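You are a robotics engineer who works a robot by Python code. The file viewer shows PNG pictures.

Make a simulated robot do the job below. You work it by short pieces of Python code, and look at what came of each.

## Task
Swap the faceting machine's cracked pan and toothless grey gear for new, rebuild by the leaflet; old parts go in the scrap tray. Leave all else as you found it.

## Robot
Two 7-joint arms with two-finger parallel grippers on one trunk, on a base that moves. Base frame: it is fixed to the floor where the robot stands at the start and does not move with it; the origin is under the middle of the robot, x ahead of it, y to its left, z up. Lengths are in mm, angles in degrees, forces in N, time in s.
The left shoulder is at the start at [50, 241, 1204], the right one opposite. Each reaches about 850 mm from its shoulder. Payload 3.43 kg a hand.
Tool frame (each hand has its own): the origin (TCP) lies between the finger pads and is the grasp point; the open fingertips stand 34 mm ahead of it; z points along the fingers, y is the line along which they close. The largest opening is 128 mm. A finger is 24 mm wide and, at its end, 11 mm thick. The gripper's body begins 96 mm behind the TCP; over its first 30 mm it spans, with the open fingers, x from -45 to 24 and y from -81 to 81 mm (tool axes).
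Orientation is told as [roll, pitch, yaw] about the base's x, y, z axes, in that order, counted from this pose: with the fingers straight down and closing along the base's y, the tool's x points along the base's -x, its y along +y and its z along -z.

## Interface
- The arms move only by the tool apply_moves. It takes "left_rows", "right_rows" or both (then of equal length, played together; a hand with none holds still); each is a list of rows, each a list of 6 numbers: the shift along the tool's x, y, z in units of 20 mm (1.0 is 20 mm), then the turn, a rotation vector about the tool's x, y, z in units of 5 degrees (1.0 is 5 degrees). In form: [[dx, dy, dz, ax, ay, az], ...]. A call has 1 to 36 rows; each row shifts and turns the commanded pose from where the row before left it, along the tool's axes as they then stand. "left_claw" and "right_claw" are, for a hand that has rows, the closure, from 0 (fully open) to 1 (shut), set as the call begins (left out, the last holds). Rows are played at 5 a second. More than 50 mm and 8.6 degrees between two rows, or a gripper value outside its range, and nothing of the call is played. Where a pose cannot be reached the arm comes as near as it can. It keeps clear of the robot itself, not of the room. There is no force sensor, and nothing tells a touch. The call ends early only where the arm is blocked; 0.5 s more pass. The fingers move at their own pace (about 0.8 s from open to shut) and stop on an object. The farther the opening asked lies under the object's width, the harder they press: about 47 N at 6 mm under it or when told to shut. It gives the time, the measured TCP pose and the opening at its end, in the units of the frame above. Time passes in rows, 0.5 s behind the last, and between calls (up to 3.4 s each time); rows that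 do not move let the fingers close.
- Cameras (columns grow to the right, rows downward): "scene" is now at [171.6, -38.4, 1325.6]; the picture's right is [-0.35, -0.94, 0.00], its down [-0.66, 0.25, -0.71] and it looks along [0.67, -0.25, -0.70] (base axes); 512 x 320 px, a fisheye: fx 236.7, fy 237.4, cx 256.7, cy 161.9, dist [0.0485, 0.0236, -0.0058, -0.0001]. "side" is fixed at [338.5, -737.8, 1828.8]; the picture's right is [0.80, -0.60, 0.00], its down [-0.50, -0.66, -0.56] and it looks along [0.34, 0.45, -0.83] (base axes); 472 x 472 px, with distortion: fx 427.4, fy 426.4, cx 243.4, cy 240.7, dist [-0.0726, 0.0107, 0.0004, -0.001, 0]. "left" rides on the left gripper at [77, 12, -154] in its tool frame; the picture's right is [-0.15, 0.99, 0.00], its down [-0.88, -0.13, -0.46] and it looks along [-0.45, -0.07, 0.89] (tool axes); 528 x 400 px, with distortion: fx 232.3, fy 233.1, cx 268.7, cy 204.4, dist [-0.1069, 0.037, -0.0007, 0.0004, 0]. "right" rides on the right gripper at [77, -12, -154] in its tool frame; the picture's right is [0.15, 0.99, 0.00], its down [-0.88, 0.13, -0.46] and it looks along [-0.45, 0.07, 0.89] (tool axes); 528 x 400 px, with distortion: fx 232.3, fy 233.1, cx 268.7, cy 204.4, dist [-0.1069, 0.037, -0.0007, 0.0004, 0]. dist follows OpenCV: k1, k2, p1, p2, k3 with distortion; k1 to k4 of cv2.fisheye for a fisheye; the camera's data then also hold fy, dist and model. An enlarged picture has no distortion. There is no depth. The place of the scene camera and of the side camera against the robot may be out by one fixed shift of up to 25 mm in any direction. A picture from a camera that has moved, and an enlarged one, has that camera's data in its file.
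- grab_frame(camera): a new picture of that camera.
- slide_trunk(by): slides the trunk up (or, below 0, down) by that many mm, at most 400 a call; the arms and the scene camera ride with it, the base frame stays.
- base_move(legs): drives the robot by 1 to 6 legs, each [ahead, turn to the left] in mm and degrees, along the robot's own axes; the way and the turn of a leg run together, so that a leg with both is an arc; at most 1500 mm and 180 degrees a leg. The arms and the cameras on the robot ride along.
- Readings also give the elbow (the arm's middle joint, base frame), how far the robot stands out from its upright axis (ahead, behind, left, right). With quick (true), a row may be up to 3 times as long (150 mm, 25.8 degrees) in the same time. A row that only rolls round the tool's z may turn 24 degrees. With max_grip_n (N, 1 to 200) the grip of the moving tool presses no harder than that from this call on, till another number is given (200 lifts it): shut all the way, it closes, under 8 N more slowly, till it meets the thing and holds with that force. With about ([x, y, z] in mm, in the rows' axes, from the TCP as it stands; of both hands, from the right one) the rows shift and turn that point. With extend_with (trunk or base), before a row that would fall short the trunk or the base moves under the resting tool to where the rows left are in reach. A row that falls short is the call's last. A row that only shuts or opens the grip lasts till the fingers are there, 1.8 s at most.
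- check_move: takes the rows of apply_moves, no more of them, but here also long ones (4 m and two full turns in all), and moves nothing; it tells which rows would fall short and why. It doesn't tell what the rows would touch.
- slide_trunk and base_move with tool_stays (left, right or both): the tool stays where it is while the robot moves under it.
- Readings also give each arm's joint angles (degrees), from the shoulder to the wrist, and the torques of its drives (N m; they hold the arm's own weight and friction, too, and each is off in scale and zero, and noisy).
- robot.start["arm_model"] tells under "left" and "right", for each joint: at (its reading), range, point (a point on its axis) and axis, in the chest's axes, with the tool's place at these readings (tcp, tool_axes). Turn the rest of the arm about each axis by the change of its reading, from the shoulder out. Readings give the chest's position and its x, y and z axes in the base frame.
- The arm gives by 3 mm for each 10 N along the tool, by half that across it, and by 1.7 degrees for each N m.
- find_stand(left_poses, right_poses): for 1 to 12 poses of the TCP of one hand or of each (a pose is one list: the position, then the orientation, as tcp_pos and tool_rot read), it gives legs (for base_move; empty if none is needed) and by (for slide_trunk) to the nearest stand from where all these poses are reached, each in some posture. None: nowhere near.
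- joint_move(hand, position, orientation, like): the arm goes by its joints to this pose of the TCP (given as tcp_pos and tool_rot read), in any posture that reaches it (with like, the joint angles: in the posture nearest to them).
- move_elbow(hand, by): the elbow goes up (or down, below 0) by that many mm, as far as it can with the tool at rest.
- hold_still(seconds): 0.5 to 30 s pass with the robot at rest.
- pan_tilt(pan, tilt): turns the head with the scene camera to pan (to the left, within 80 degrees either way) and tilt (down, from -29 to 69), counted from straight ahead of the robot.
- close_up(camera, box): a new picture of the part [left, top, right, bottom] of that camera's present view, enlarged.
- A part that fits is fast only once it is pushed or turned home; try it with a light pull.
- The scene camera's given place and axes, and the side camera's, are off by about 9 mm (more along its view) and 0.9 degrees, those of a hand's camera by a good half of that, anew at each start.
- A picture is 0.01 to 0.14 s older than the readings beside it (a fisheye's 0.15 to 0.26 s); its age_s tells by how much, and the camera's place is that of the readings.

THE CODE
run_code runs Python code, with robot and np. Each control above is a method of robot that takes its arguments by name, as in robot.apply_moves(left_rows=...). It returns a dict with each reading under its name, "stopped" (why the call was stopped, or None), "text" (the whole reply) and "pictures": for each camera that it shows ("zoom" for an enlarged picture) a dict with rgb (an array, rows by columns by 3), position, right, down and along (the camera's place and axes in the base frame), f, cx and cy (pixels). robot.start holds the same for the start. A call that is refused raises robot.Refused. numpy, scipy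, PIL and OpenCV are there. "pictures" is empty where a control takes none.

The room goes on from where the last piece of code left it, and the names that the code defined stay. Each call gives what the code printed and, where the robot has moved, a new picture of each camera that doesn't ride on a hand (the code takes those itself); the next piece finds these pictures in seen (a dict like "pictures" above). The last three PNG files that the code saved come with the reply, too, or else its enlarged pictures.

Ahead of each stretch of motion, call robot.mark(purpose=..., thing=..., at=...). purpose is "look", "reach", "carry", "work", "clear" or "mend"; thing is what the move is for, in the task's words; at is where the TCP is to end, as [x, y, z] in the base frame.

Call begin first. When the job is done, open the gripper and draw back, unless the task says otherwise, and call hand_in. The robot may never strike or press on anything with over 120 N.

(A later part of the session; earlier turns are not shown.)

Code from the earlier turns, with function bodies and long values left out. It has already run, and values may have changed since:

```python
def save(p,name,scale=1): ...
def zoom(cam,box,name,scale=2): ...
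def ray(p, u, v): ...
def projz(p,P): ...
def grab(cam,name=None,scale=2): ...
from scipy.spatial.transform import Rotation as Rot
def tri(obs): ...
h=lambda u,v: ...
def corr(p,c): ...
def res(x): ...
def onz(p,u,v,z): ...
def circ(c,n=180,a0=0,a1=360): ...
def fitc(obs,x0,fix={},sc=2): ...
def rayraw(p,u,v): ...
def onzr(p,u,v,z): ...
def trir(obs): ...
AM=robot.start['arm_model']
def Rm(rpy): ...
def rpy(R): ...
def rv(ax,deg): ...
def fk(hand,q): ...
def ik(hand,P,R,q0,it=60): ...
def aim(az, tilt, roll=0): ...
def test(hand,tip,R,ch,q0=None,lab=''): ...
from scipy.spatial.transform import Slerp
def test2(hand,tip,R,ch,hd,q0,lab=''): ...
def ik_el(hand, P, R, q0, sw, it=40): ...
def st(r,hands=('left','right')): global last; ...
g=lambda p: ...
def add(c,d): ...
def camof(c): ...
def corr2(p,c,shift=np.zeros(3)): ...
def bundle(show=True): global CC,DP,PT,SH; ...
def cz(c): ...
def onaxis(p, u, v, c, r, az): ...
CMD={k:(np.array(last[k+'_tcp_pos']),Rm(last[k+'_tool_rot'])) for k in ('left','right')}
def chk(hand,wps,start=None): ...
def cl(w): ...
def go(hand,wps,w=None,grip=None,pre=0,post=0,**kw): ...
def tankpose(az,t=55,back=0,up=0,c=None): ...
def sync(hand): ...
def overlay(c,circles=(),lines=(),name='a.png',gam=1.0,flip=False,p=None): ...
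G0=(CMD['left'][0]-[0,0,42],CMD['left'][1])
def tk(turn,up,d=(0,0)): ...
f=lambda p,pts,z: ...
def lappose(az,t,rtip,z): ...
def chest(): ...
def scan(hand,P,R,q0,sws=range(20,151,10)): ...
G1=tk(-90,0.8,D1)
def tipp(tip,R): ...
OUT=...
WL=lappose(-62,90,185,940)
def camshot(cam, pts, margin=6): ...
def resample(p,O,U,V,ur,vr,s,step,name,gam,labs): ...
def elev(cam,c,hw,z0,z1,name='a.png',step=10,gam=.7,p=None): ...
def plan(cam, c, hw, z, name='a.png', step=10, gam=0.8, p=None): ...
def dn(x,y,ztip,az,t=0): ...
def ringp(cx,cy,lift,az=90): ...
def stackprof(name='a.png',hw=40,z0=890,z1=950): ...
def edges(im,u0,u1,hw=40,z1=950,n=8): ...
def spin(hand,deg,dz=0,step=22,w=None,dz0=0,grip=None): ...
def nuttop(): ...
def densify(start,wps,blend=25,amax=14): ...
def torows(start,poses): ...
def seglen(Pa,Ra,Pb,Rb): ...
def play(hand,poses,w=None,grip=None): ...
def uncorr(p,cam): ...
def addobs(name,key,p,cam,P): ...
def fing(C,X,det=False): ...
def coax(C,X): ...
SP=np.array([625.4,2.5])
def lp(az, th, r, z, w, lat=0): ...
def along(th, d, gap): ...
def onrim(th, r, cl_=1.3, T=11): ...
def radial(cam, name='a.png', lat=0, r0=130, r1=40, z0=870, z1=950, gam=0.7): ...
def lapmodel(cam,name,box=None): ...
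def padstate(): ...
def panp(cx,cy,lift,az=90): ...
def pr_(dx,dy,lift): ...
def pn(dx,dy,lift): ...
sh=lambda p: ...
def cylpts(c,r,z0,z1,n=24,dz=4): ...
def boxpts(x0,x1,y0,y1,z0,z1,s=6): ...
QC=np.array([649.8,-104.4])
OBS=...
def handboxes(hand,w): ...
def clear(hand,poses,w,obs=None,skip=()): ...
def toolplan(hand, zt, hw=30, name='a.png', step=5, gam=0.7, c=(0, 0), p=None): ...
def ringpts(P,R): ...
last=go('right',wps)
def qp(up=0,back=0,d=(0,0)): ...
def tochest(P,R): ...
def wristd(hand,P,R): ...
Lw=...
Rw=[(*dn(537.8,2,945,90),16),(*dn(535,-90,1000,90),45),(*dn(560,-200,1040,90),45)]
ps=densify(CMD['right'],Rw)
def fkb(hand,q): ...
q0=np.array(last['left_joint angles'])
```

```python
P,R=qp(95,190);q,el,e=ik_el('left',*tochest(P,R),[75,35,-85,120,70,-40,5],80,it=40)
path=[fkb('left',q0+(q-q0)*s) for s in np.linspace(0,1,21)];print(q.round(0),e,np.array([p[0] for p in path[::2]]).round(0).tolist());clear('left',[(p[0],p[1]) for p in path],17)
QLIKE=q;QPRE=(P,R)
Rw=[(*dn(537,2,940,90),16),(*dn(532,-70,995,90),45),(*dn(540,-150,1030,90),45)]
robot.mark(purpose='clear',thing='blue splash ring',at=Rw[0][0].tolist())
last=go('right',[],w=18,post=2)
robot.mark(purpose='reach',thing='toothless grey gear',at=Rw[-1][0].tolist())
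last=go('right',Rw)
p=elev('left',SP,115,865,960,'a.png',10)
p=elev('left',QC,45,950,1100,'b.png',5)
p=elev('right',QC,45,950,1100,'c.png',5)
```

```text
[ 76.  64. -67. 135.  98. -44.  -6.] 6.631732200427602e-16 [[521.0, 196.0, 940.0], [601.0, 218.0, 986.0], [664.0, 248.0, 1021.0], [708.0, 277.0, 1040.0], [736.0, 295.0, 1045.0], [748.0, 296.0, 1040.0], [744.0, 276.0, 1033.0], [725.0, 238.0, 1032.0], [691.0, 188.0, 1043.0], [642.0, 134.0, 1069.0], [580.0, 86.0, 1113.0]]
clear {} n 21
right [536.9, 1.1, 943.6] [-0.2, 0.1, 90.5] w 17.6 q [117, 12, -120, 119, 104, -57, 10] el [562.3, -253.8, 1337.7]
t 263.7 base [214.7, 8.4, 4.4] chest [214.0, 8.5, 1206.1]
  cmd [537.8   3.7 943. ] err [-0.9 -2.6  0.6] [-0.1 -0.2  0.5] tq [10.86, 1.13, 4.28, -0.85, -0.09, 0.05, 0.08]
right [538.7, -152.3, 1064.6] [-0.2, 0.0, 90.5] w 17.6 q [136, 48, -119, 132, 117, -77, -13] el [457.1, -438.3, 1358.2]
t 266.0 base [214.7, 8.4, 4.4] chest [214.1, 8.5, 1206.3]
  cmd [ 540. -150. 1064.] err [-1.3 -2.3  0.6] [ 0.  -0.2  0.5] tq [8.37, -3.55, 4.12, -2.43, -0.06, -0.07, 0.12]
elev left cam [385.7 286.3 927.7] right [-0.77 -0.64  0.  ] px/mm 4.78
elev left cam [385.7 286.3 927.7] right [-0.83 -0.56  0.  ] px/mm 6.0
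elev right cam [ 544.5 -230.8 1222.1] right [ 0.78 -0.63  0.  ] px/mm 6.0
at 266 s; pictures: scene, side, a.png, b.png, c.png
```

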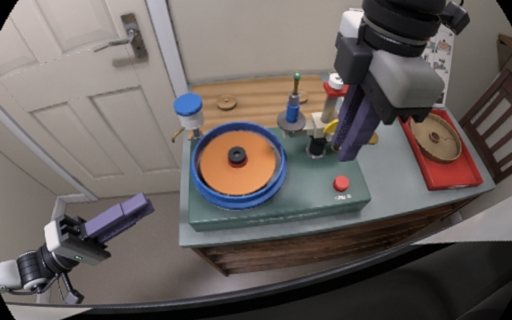

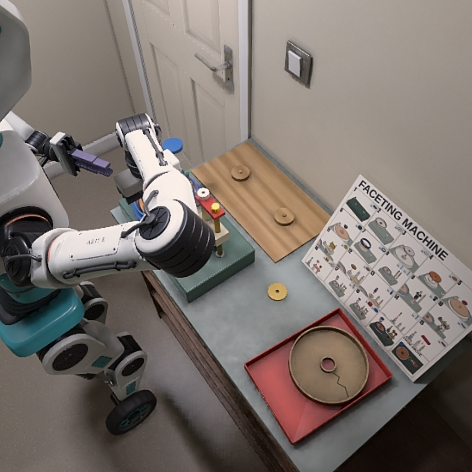

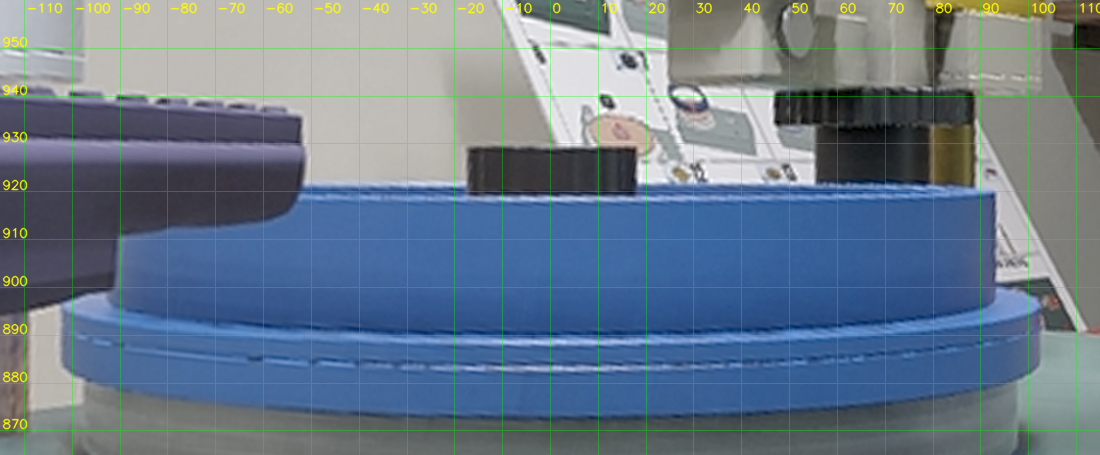

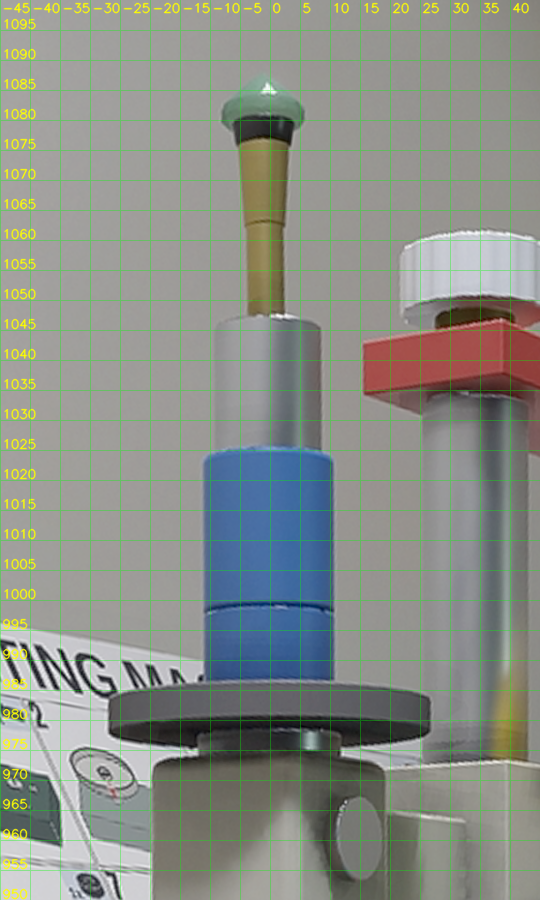

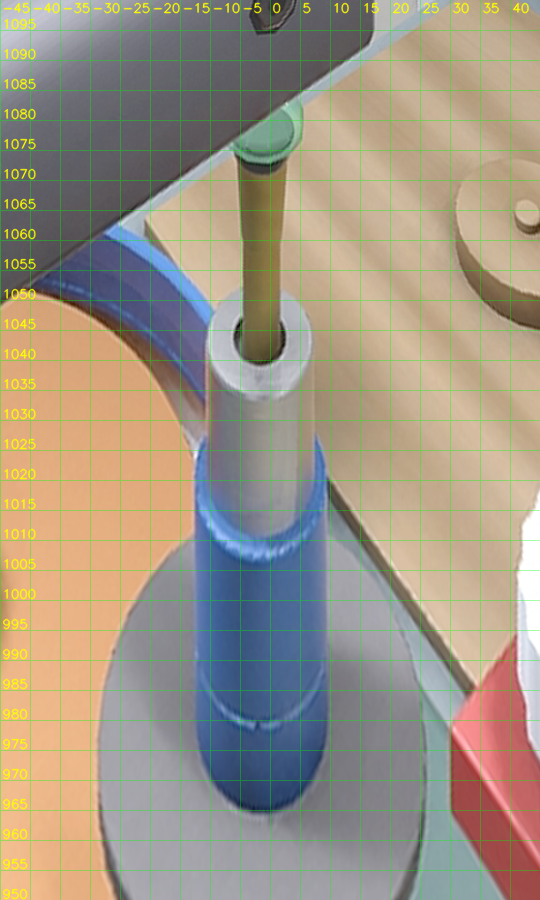

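```python
robot.mark(purpose='reach',thing='quill',at=qp(0,0)[0].tolist())
last=robot.joint_move(hand='left',position=QPRE[0].tolist(),orientation=[float(v) for v in rpy(QPRE[1])],like=[float(v) for v in QLIKE])
st(last,('left','right'));print(last['stopped'])
CMD['left']=QPRE
print(np.array(last['left_tcp_pos'])-QPRE[0])
Lw=[(*qp(15,70),35),(*qp(0,32),20),(*qp(0,0),10),(*qp(30,0),10),(*qp(35,130),30)]
ps=densify(CMD['left'],Lw);chk('left',ps)
```

```text
left [579.7, 86.0, 1112.3] [0.0, -57.7, -69.9] w 16.7 q [75, 64, -66, 135, 97, -45, -5] el [375.7, 531.0, 1174.0]
right [538.6, -152.1, 1064.7] [-0.3, 0.2, 90.3] w 17.6 q [136, 48, -119, 132, 117, -77, -13] el [458.4, -434.8, 1356.8]
t 271.7 base [214.7, 8.4, 4.4] chest [214.1, 8.5, 1206.3]
None
[-0.7654298  -0.09516602 -0.64878896]
every row is in reach
at 272 s; pictures: scene, side
```

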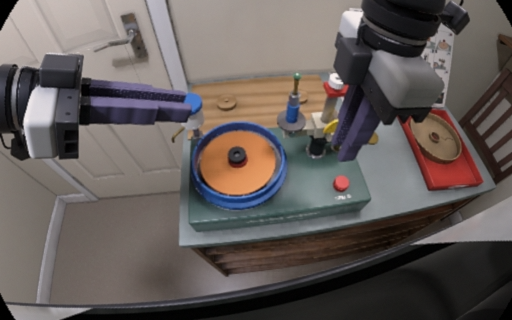

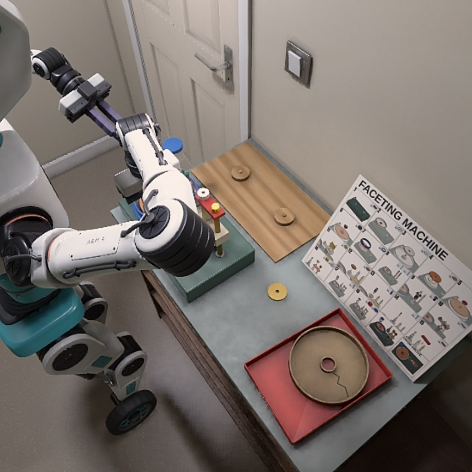

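```python
robot.mark(purpose='reach',thing='quill',at=qp(0,0)[0].tolist())
last=go('left',[(*qp(15,70),40),(*qp(1,32),22),(*qp(1,0),12)],w=40)
p=elev('left',QC,45,960,1060,'a.png',5)
p=elev('scene',QC,60,950,1100,'b.png',5)
p=elev('right',QC,60,950,1100,'c.png',5)
```

```text
left [645.1, -92.2, 1018.7] [-0.4, -58.0, -69.6] w 39.6 q [67, 24, -78, 113, 59, -43, 15] el [504.0, 384.5, 1095.1]
t 274.1 base [214.7, 8.4, 4.4] chest [214.1, 8.5, 1206.3]
  cmd [ 645.4  -92.4 1018.9] err [-0.3  0.2 -0.2] [-0.07  0.2   0.06] tq [11.21, -0.8, 6.42, 3.18, -0.26, 1.02, 0.03]
elev left cam [ 599.7   65.2 1028.5] right [-0.96 -0.29  0.  ] px/mm 9.0
elev scene cam [ 361.7   -6.6 1300.9] right [-0.36 -0.93  0.  ] px/mm 6.0
elev right cam [ 544.4 -230.3 1222.3] right [ 0.78 -0.63  0.  ] px/mm 6.0
at 274 s; pictures: scene, side, a.png, b.png, c.png
```

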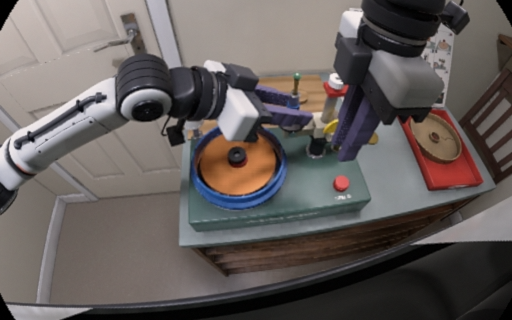

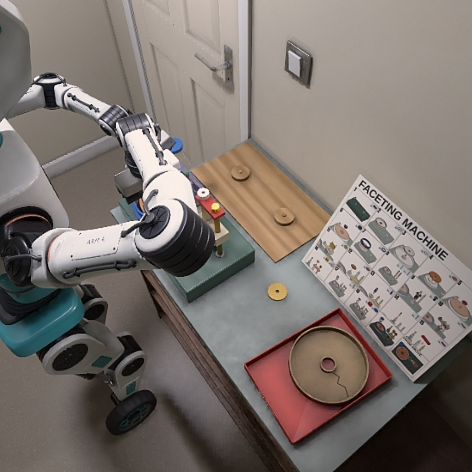

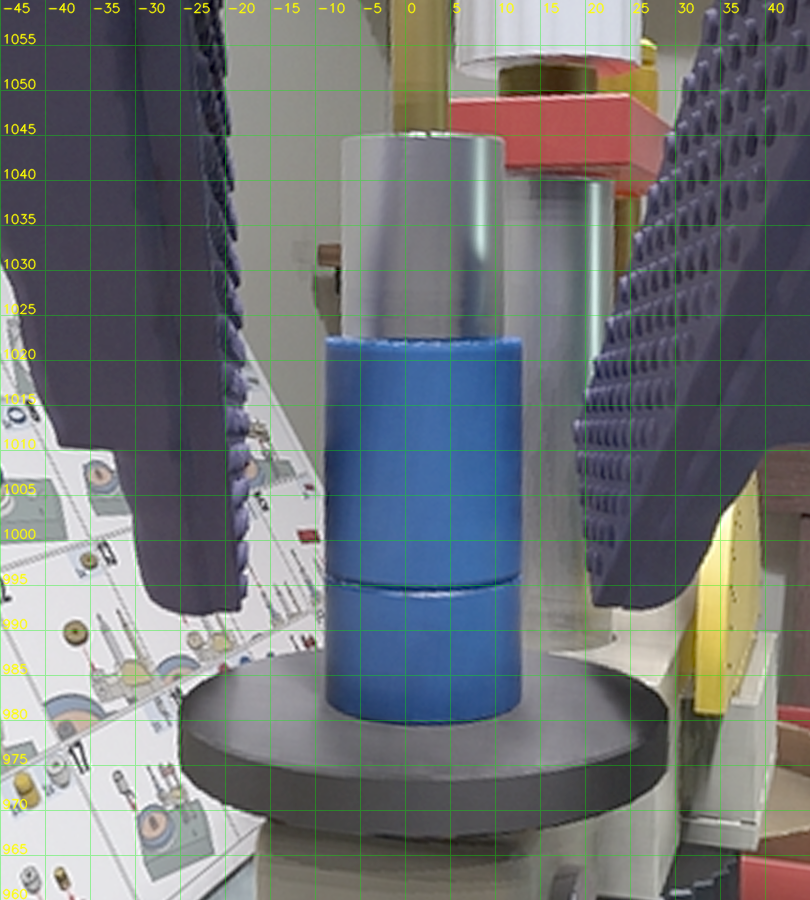

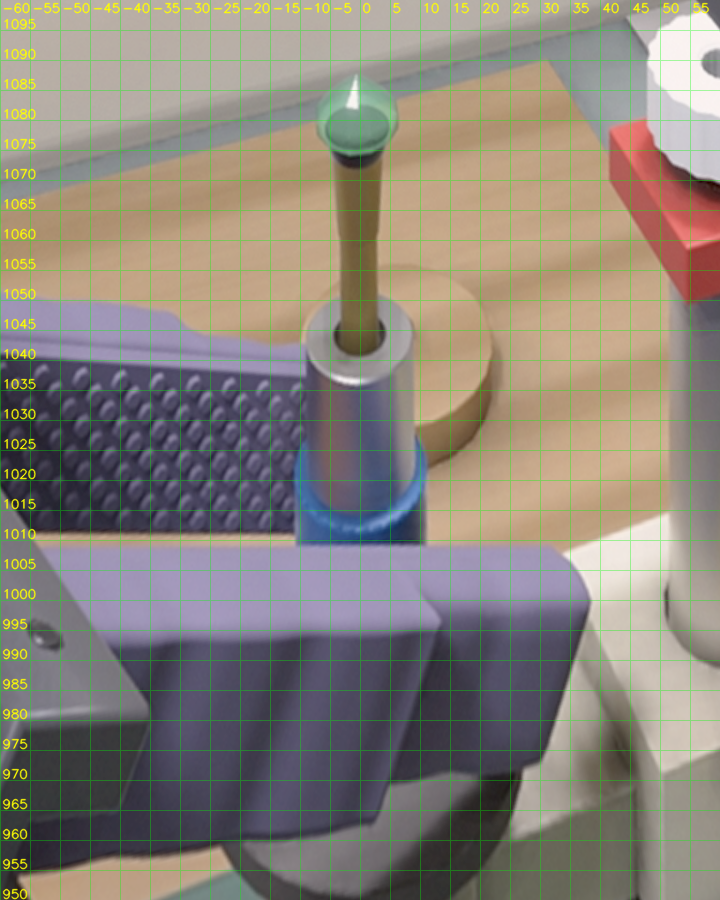

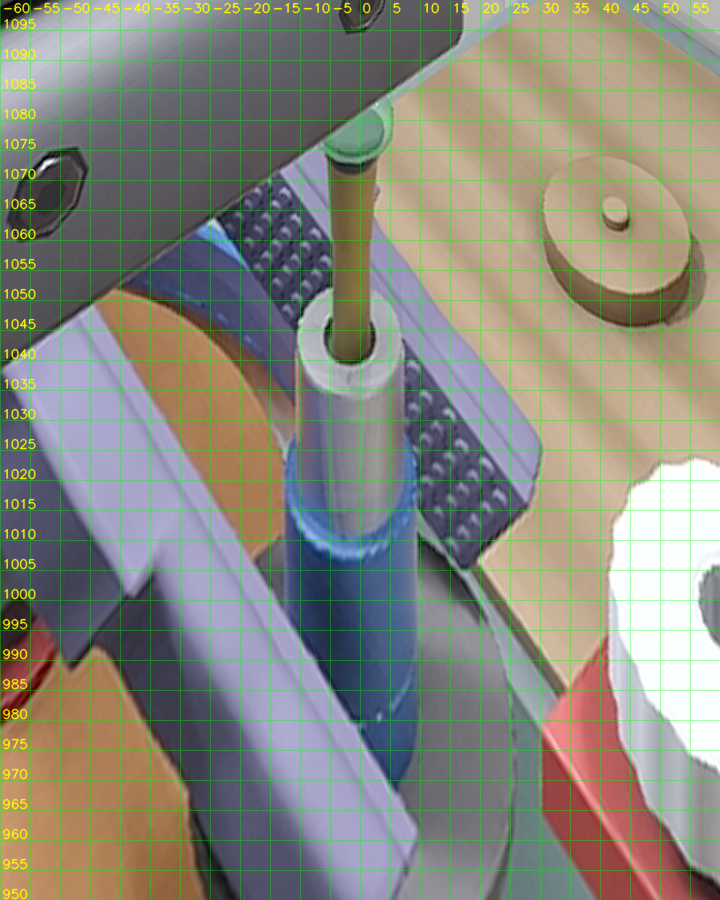

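```python
DQ=(-1.0,-0.3)
robot.mark(purpose='reach',thing='quill',at=qp(-0.5,0,DQ)[0].tolist())
last=go('left',[(*qp(-0.5,0,DQ),3)],w=10,post=3)
QG=(np.array(last['left_tcp_pos']),Rm(last['left_tool_rot']));QT=last['left_joint torques']
p=elev('left',QC,45,960,1060,'a.png',5)
robot.mark(purpose='work',thing='quill',at=qp(6,0,DQ)[0].tolist())
last=go('left',[(*qp(5.5,0,DQ),2.5)])
p=elev('left',QC,45,960,1060,'b.png',5)
```

```text
left [644.5, -93.2, 1018.4] [0.0, -58.3, -69.6] w 20.7 q [67, 25, -78, 113, 58, -43, 15] el [505.3, 384.0, 1097.3]
t 275.0 base [214.7, 8.4, 4.4] chest [214.2, 8.5, 1206.3]
  cmd [ 644.4  -92.7 1017.4] err [ 0.1 -0.5  1. ] [-0.28 -0.1   0.4 ] tq [10.4, -1.1, 5.48, 3.6, 0.04, 0.73, 0.02]
elev left cam [ 599.4   65.  1027.8] right [-0.96 -0.29  0.  ] px/mm 9.0
left [645.0, -93.7, 1018.8] [-0.1, -57.4, -69.6] w 20.7 q [68, 24, -78, 113, 59, -44, 15] el [504.2, 383.6, 1098.4]
t 275.8 base [214.7, 8.4, 4.4] chest [214.5, 7.9, 1206.4]
  cmd [ 644.4  -92.7 1023.4] err [ 0.6 -1.  -4.6] [0.54 0.26 0.32] tq [14.57, -1.85, 9.87, 4.58, -0.23, 2.35, 0.08]
elev left cam [ 598.5   64.8 1030.8] right [-0.96 -0.3   0.  ] px/mm 9.0
at 276 s; pictures: scene, side, a.png, b.png
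```

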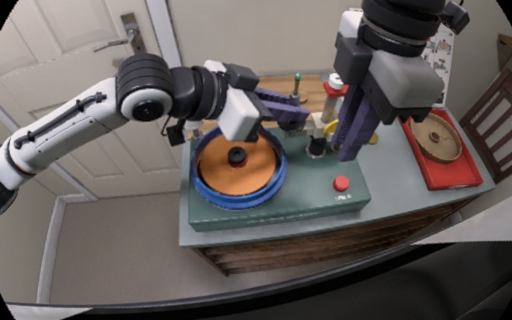

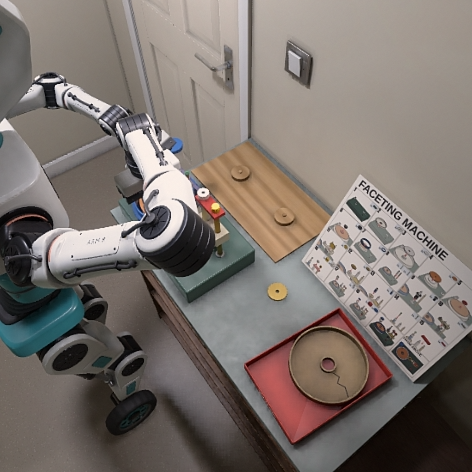

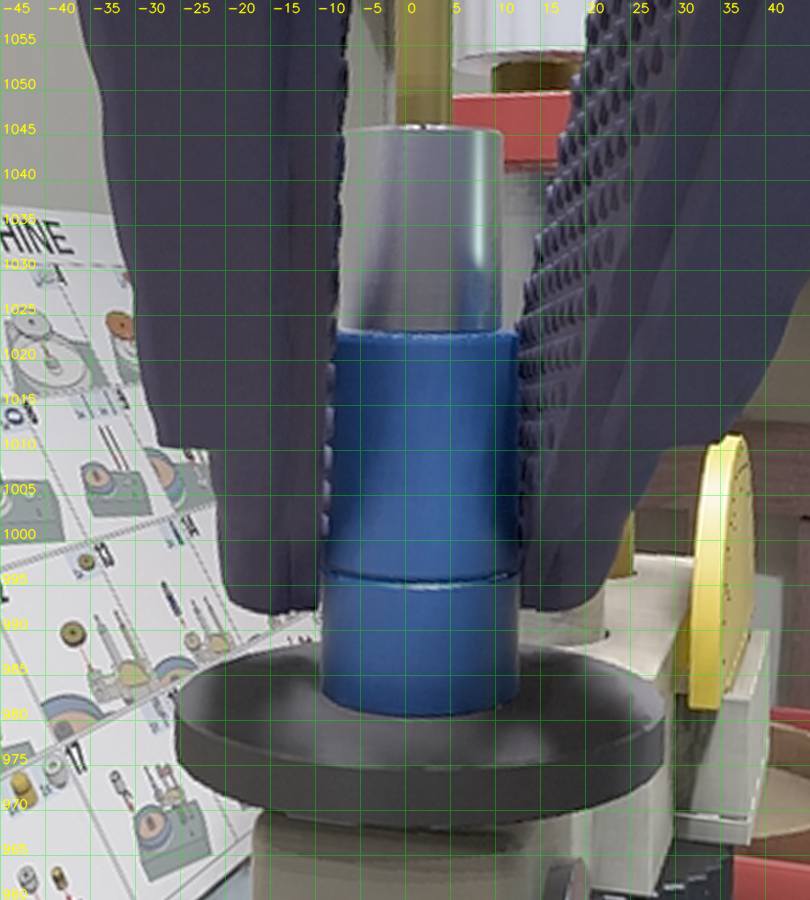

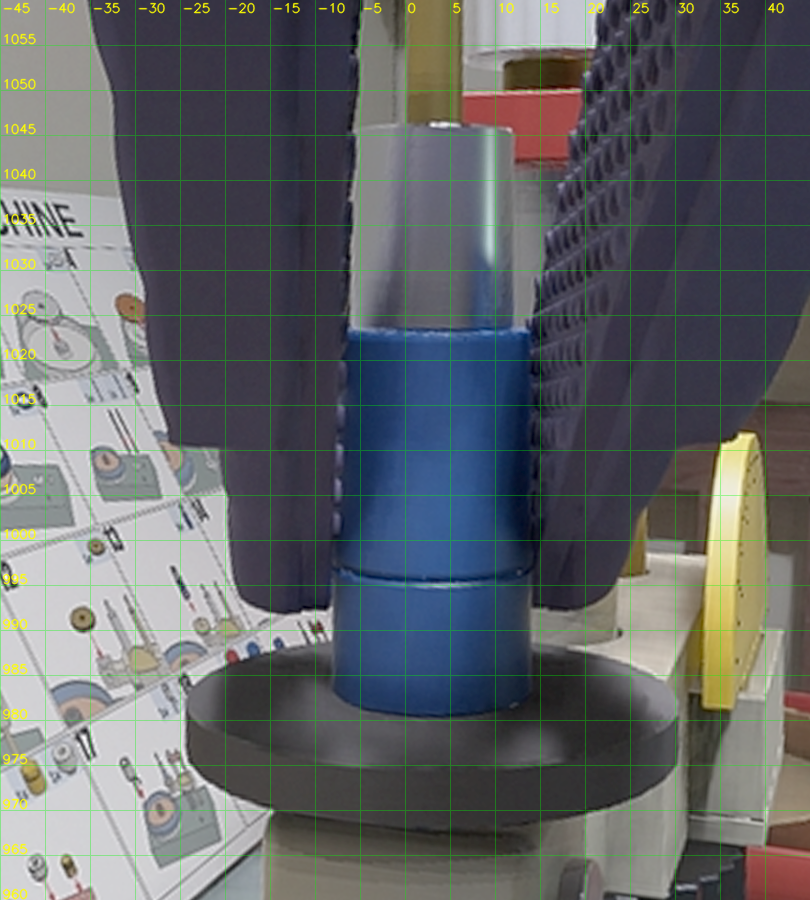

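```python
def wrench(hand,t0,t1=None):
    t1=np.array(last[hand+'_joint torques'] if t1 is None else t1);d=t1-np.array(t0)
    c,A=chest();p,R,pts,ax=fk(hand,last[hand+'_joint angles']);J=np.vstack([A@np.cross(ax,p-pts).T/1000,A@ax.T])
    Wt=np.diag(1/np.array([.5,.5,.4,.4,.12,.12,.06]))
    F=np.linalg.lstsq(Wt@J[:3].T,Wt@d,rcond=None)[0];F6=np.linalg.lstsq(Wt@J.T,Wt@d,rcond=None)[0]
    print('force on the thing',F.round(1),'| with moments',F6.round(2));return F
wrench('left',QT)
```

```text
force on the thing [-0.1  1.7  9.7] | with moments [ 1.67  0.68 10.28  0.26  0.38 -0.31]
at 276 s; pictures: none, as the robot has not moved
```

```python
robot.mark(purpose='work',thing='quill',at=qp(11.5,0,DQ)[0].tolist())
last=go('left',[(*qp(11.5,0,DQ),1.6)])
wrench('left',QT)
p=elev('left',QC,45,960,1060,'b.png',5)
```

```text
left [644.8, -93.1, 1027.3] [0.2, -57.5, -69.7] w 20.7 q [68, 24, -77, 113, 60, -45, 15] el [509.4, 380.2, 1104.2]
t 276.9 base [214.7, 8.4, 4.4] chest [214.3, 8.3, 1206.6]
  cmd [ 644.4  -92.7 1029.4] err [ 0.4 -0.4 -2.1] [0.51 0.07 0.47] tq [13.9, -1.7, 9.59, 3.6, -0.33, 2.55, 0.0]
force on the thing [ 2.  -1.4  8.1] | with moments [ 4.67 -0.46  7.75 -0.25  0.45 -0.84]
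elev left cam [ 600.2   65.9 1038.7] right [-0.96 -0.29  0.  ] px/mm 9.0
at 277 s; pictures: scene, side, b.png
```

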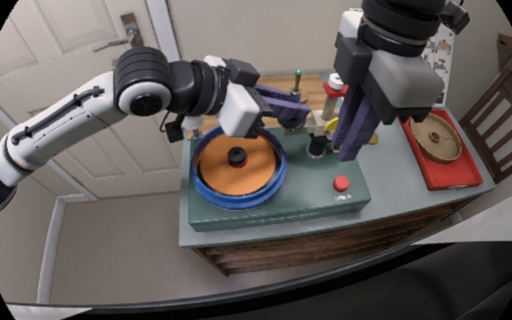

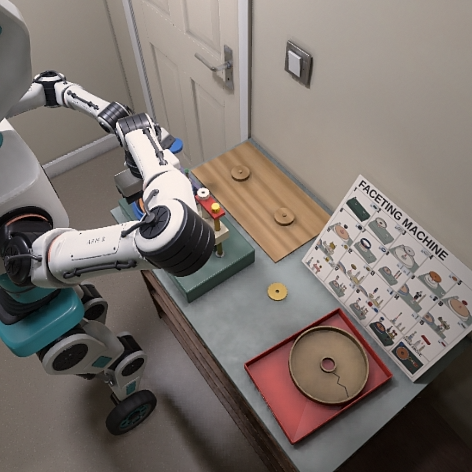

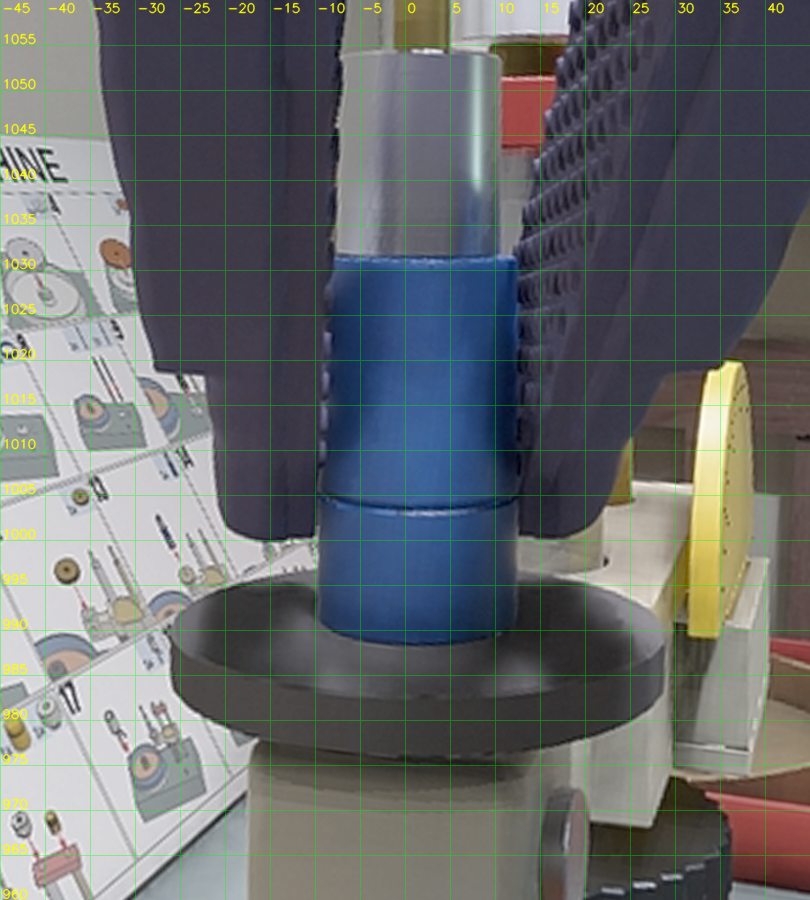

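```python
robot.mark(purpose='mend',thing='machine head',at=qp(-5,0,DQ)[0].tolist())
last=go('left',[(*qp(-5.5,0,DQ),2.5)])
wrench('left',QT)
p=elev('left',QC,45,960,1060,'a.png',5)
p=plan('right',(645,-170),90,985,'b.png',10)
p=elev('scene',(640,-170),100,880,1080,'c.png',10)
```

```text
left [645.0, -92.8, 1018.0] [-0.1, -58.8, -69.8] w 20.7 q [66, 25, -77, 113, 58, -42, 15] el [504.6, 382.7, 1091.4]
t 278.4 base [214.7, 8.4, 4.4] chest [213.5, 8.8, 1205.2]
  cmd [ 644.4  -92.7 1012.4] err [ 0.6 -0.1  5.6] [-0.77 -0.23  0.11] tq [8.53, -0.73, 3.13, 2.81, 0.18, 0.03, -0.1]
force on the thing [ 0.6 -1.8 -5. ] | with moments [ 0.68 -0.79 -5.55 -0.23 -0.06 -0.27]
elev left cam [ 599.8   65.1 1026.3] right [-0.96 -0.29  0.  ] px/mm 9.0
plan right cam [ 545.7 -230.  1223.5] px/mm 5.0
elev scene cam [ 361.3   -6.1 1301.2] right [-0.54 -0.84  0.  ] px/mm 4.5
at 278 s; pictures: scene, side, a.png, b.png, c.png
```

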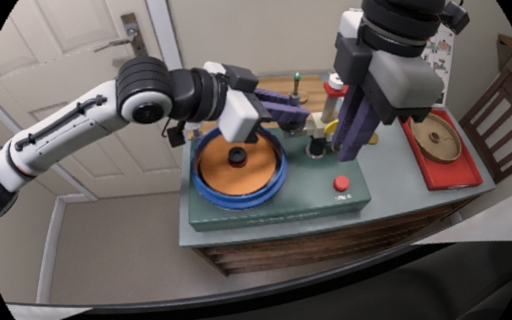

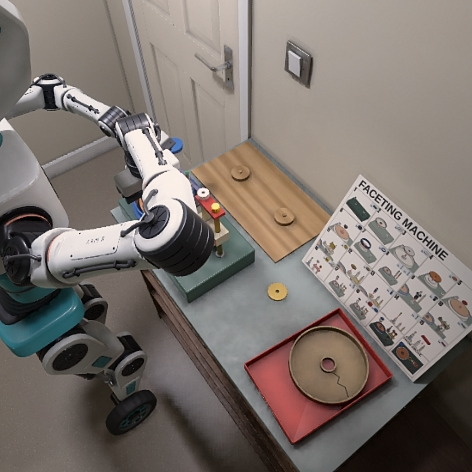

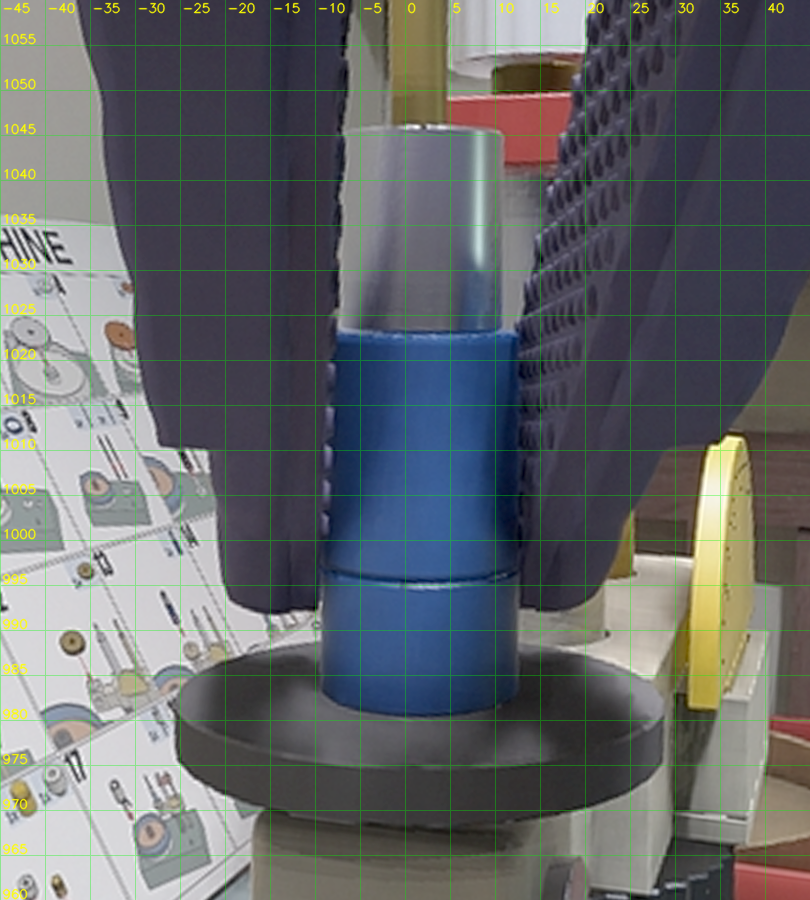

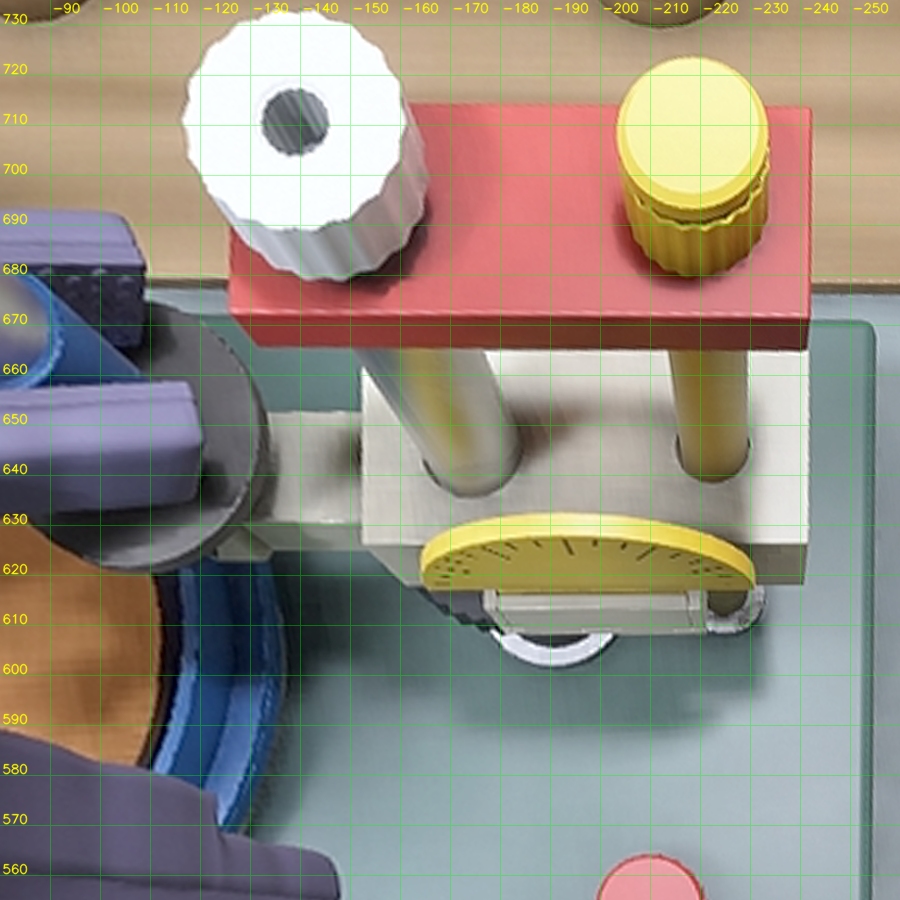

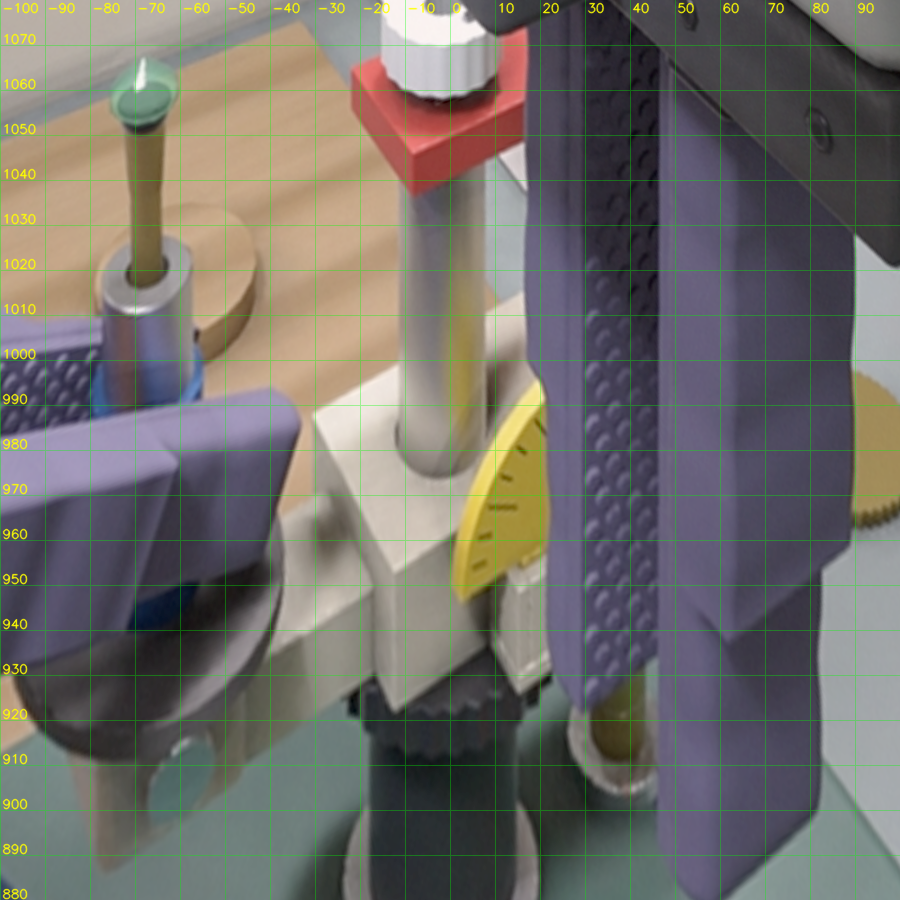

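```python
OBS['mast']=np.r_[boxpts(630,670,-241.5,-150.5,945,980),boxpts(621,625,-230,-163,968,1003),boxpts(615,630,-222,-170,948,968),cylpts((650,-173),9.5,980,1037),cylpts((650,-223),7,980,1037),cylpts((650,-173),15,1050,1072),cylpts((650,-223),10,1050,1072),boxpts(634,666,-238,-153,1037,1050)]
OBS['head']=np.r_[boxpts(635,664,-119,-90,946,973),boxpts(638,662,-150,-118,948,970)]
Rw=[(*dn(560,-140,1092,97),40),(*dn(649.5,-102.5,1106,110),40,18),(*dn(649.5,-102.5,1050,110),20)]
ps=densify(CMD['right'],Rw);print(len(ps));clear('right',ps,36)
chk('right',densify(CMD['right'],Rw+[(*dn(649.5,-102.5,1028,110),20)]))
Lw=[(*qp(-2,9.5,DQ),5),(*qp(-15,9.5,DQ),3)]
clear('left',[qp(-6.5,9.5,DQ)],28)
```

```text
9
clear {'quill': (8.3, 'f+', 8), 'mast': (30.3, 'f+', 8)} n 9
every row is in reach
clear {'quill': (2.0, 'f+', 0), 'gear': (1.7, 'f-', 0), 'head': (10.4, 'f-', 0), 'mast': (33.6, 'f-', 0)} n 1
at 278 s; pictures: scene, side
```

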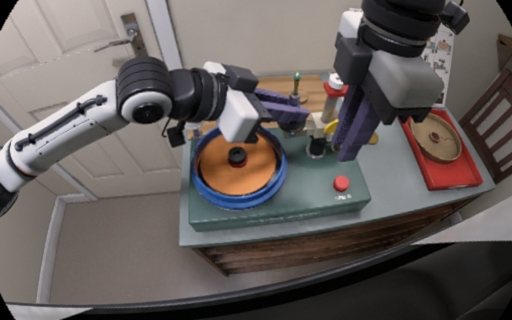

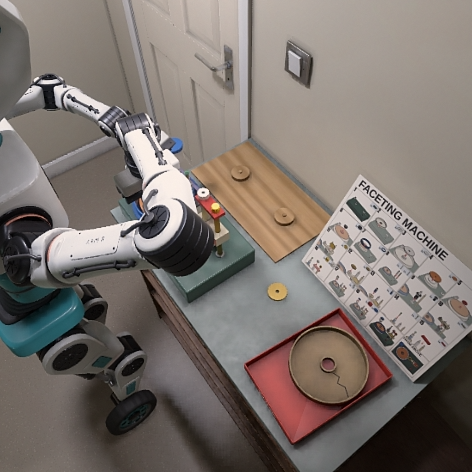

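```python
def both(lp_,rp_,lw=None,rw=None):
    n=max(len(lp_),len(rp_));lp_=list(lp_)+[lp_[-1] if lp_ else CMD['left']]*(n-len(lp_));rp_=list(rp_)+[rp_[-1] if rp_ else CMD['right']]*(n-len(rp_))
    while lp_:
        m=len(lp_) if len(lp_)<=36 else min(36,(len(lp_)+1)//2)
        a={'left_rows':torows(CMD['left'],lp_[:m]),'right_rows':torows(CMD['right'],rp_[:m])}
        if lw is not None:a['left_claw']=cl(lw)
        if rw is not None:a['right_claw']=cl(rw)
        r=robot.apply_moves(**a);CMD['left']=lp_[m-1];CMD['right']=rp_[m-1];lp_=lp_[m:];rp_=rp_[m:]
        if r.get('stopped'):
            print(r['text'][-400:])
            for hnd in('left','right'):CMD[hnd]=(np.array(r[hnd+'_tcp_pos']),Rm(r[hnd+'_tool_rot']))
            break
    st(r,('left','right'))
    for hnd in('left','right'):
        P,R=CMD[hnd];print(' ',hnd,'cmd',P.round(1),'err',(np.array(r[hnd+'_tcp_pos'])-P).round(1),np.degrees(Rot.from_matrix(Rm(r[hnd+'_tool_rot'])@R.T).as_rotvec()).round(2),'tq',r[hnd+'_joint torques'])
    return r
def fine(start,ps,k=5):
    out=[];a=start
    for b in ps:
        sl=Slerp([0,1],Rot.from_matrix([a[1],b[1]]));out+=[(a[0]+(b[0]-a[0])*s,sl(s).as_matrix()) for s in np.linspace(0,1,k+1)[1:]];a=b
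    return out
Rw=[(*dn(565,-138,1098,97),40),(*dn(649.8,-102.5,1112,110),28,14),(*dn(649.8,-102.5,1052,110),18)]
rp_=densify(CMD['right'],Rw);clear('right',fine(CMD['right'],rp_),38)
lp_=[CMD['left']]*2+densify(CMD['left'],[(*qp(-1,0,DQ),4),(*qp(-2,9.5,DQ),5),(*qp(-7,9.5,DQ),3)])
robot.mark(purpose='reach',thing='quill',at=dn(649.8,-102.5,1028,110)[0].tolist())
last=both(lp_,rp_,28,38)
p=elev('left',QC,45,965,1095,'a.png',5)
p=toolplan('right',last['right_tcp_pos'][2]-1046,35,'b.png')
```

```text
clear {'quill': (10.2, 'f+', 54), 'mast': (30.2, 'f+', 54)} n 55
left [640.8, -83.5, 1011.8] [-0.3, -58.2, -70.1] w 27.5 q [66, 26, -78, 114, 60, -42, 13] el [500.7, 393.7, 1092.1]
right [648.2, -102.6, 1086.4] [-0.2, -0.4, 110.6] w 37.6 q [126, 35, -113, 105, 118, -82, -44] el [513.8, -372.5, 1358.0]
t 281.1 base [214.7, 8.4, 4.4] chest [213.6, 8.4, 1204.7]
  left cmd [ 641.2  -83.8 1010.9] err [-0.4  0.3  0.9] [-0.24  0.08 -0.35] tq [10.64, -0.16, 5.02, 2.51, -0.12, 0.44, -0.02]
  right cmd [ 649.8 -102.5 1086. ] err [-1.6 -0.1  0.4] [ 0.44 -0.05  0.6 ] tq [10.9, -1.65, 5.2, -2.19, -0.17, 0.09, 0.03]
elev left cam [ 597.9   74.5 1020.9] right [-0.96 -0.28  0.  ] px/mm 6.92
at 281 s; pictures: scene, side, a.png, b.png
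```

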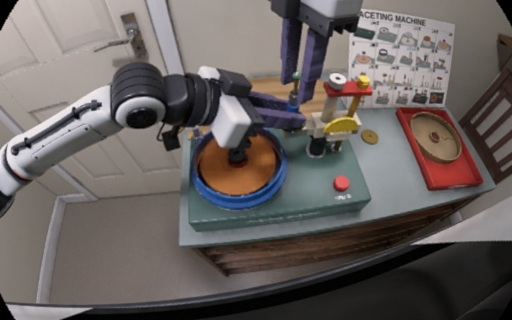

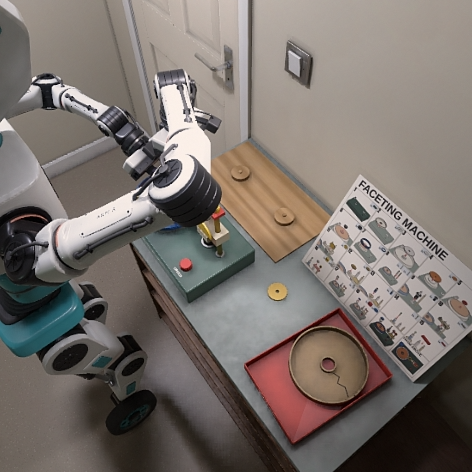

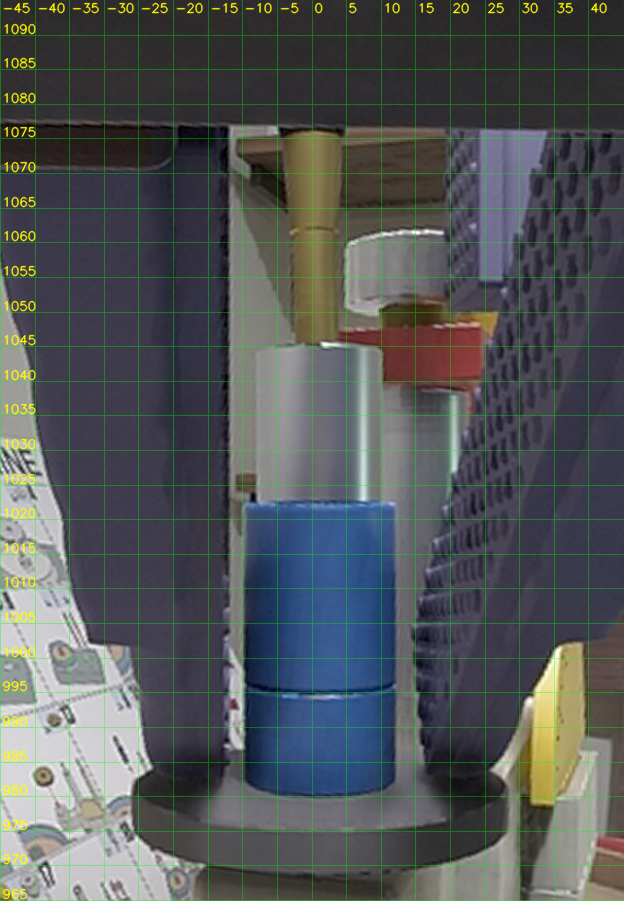

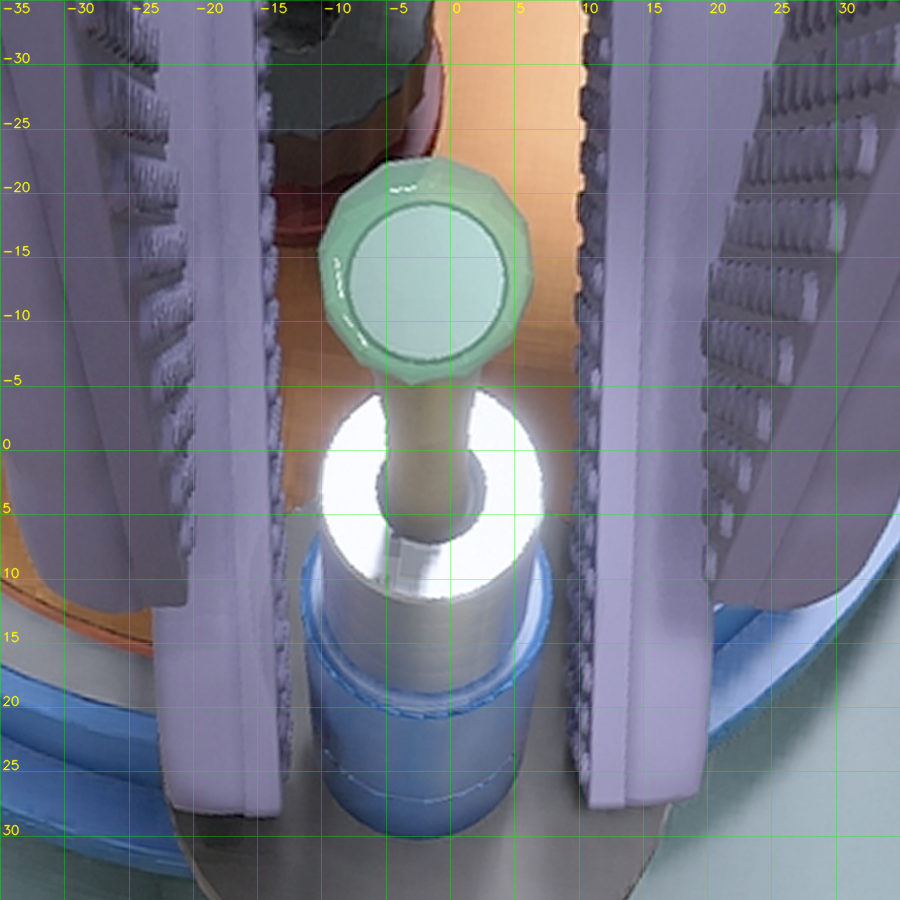

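```python
LT0=last['left_joint torques']
RQ=np.array([650.7,-103.0])
robot.mark(purpose='reach',thing='quill',at=dn(*RQ,1026.5,110)[0].tolist())
last=both(densify(CMD['left'],[(*qp(-15.5,9.5,DQ),2.5)]),densify(CMD['right'],[(*dn(*RQ,1026.5,110),10)]),28,26)
wrench('left',LT0)
p=elev('left',QC,45,965,1095,'a.png',5)
p=toolplan('right',last['right_tcp_pos'][2]-1046,35,'b.png')
```

```text
left [641.0, -83.1, 1010.8] [-0.1, -59.3, -70.4] w 27.5 q [65, 27, -78, 114, 59, -41, 13] el [498.3, 395.0, 1088.6]
right [650.3, -104.5, 1060.9] [-0.2, -0.3, 110.6] w 25.8 q [124, 34, -116, 106, 116, -78, -44] el [518.8, -368.6, 1350.0]
t 282.7 base [214.7, 8.4, 4.4] chest [213.0, 8.7, 1205.1]
  left cmd [ 641.2  -83.8 1002.4] err [-0.2  0.7  8.4] [-1.24 -0.39 -0.49] tq [6.9, 1.45, 0.39, 0.85, 0.16, -1.74, -0.1]
  right cmd [ 650.7 -103.  1060.5] err [-0.4 -1.5  0.4] [ 0.35 -0.08  0.6 ] tq [11.08, -1.79, 5.04, -2.06, -0.01, -0.08, 0.02]
force on the thing [ -0.4   1.1 -10. ] | with moments [-0.41  0.48 -9.59  0.23  0.   -0.02]
elev left cam [ 598.5   75.1 1017.1] right [-0.96 -0.28  0.  ] px/mm 6.92
at 283 s; pictures: scene, side, a.png, b.png
```

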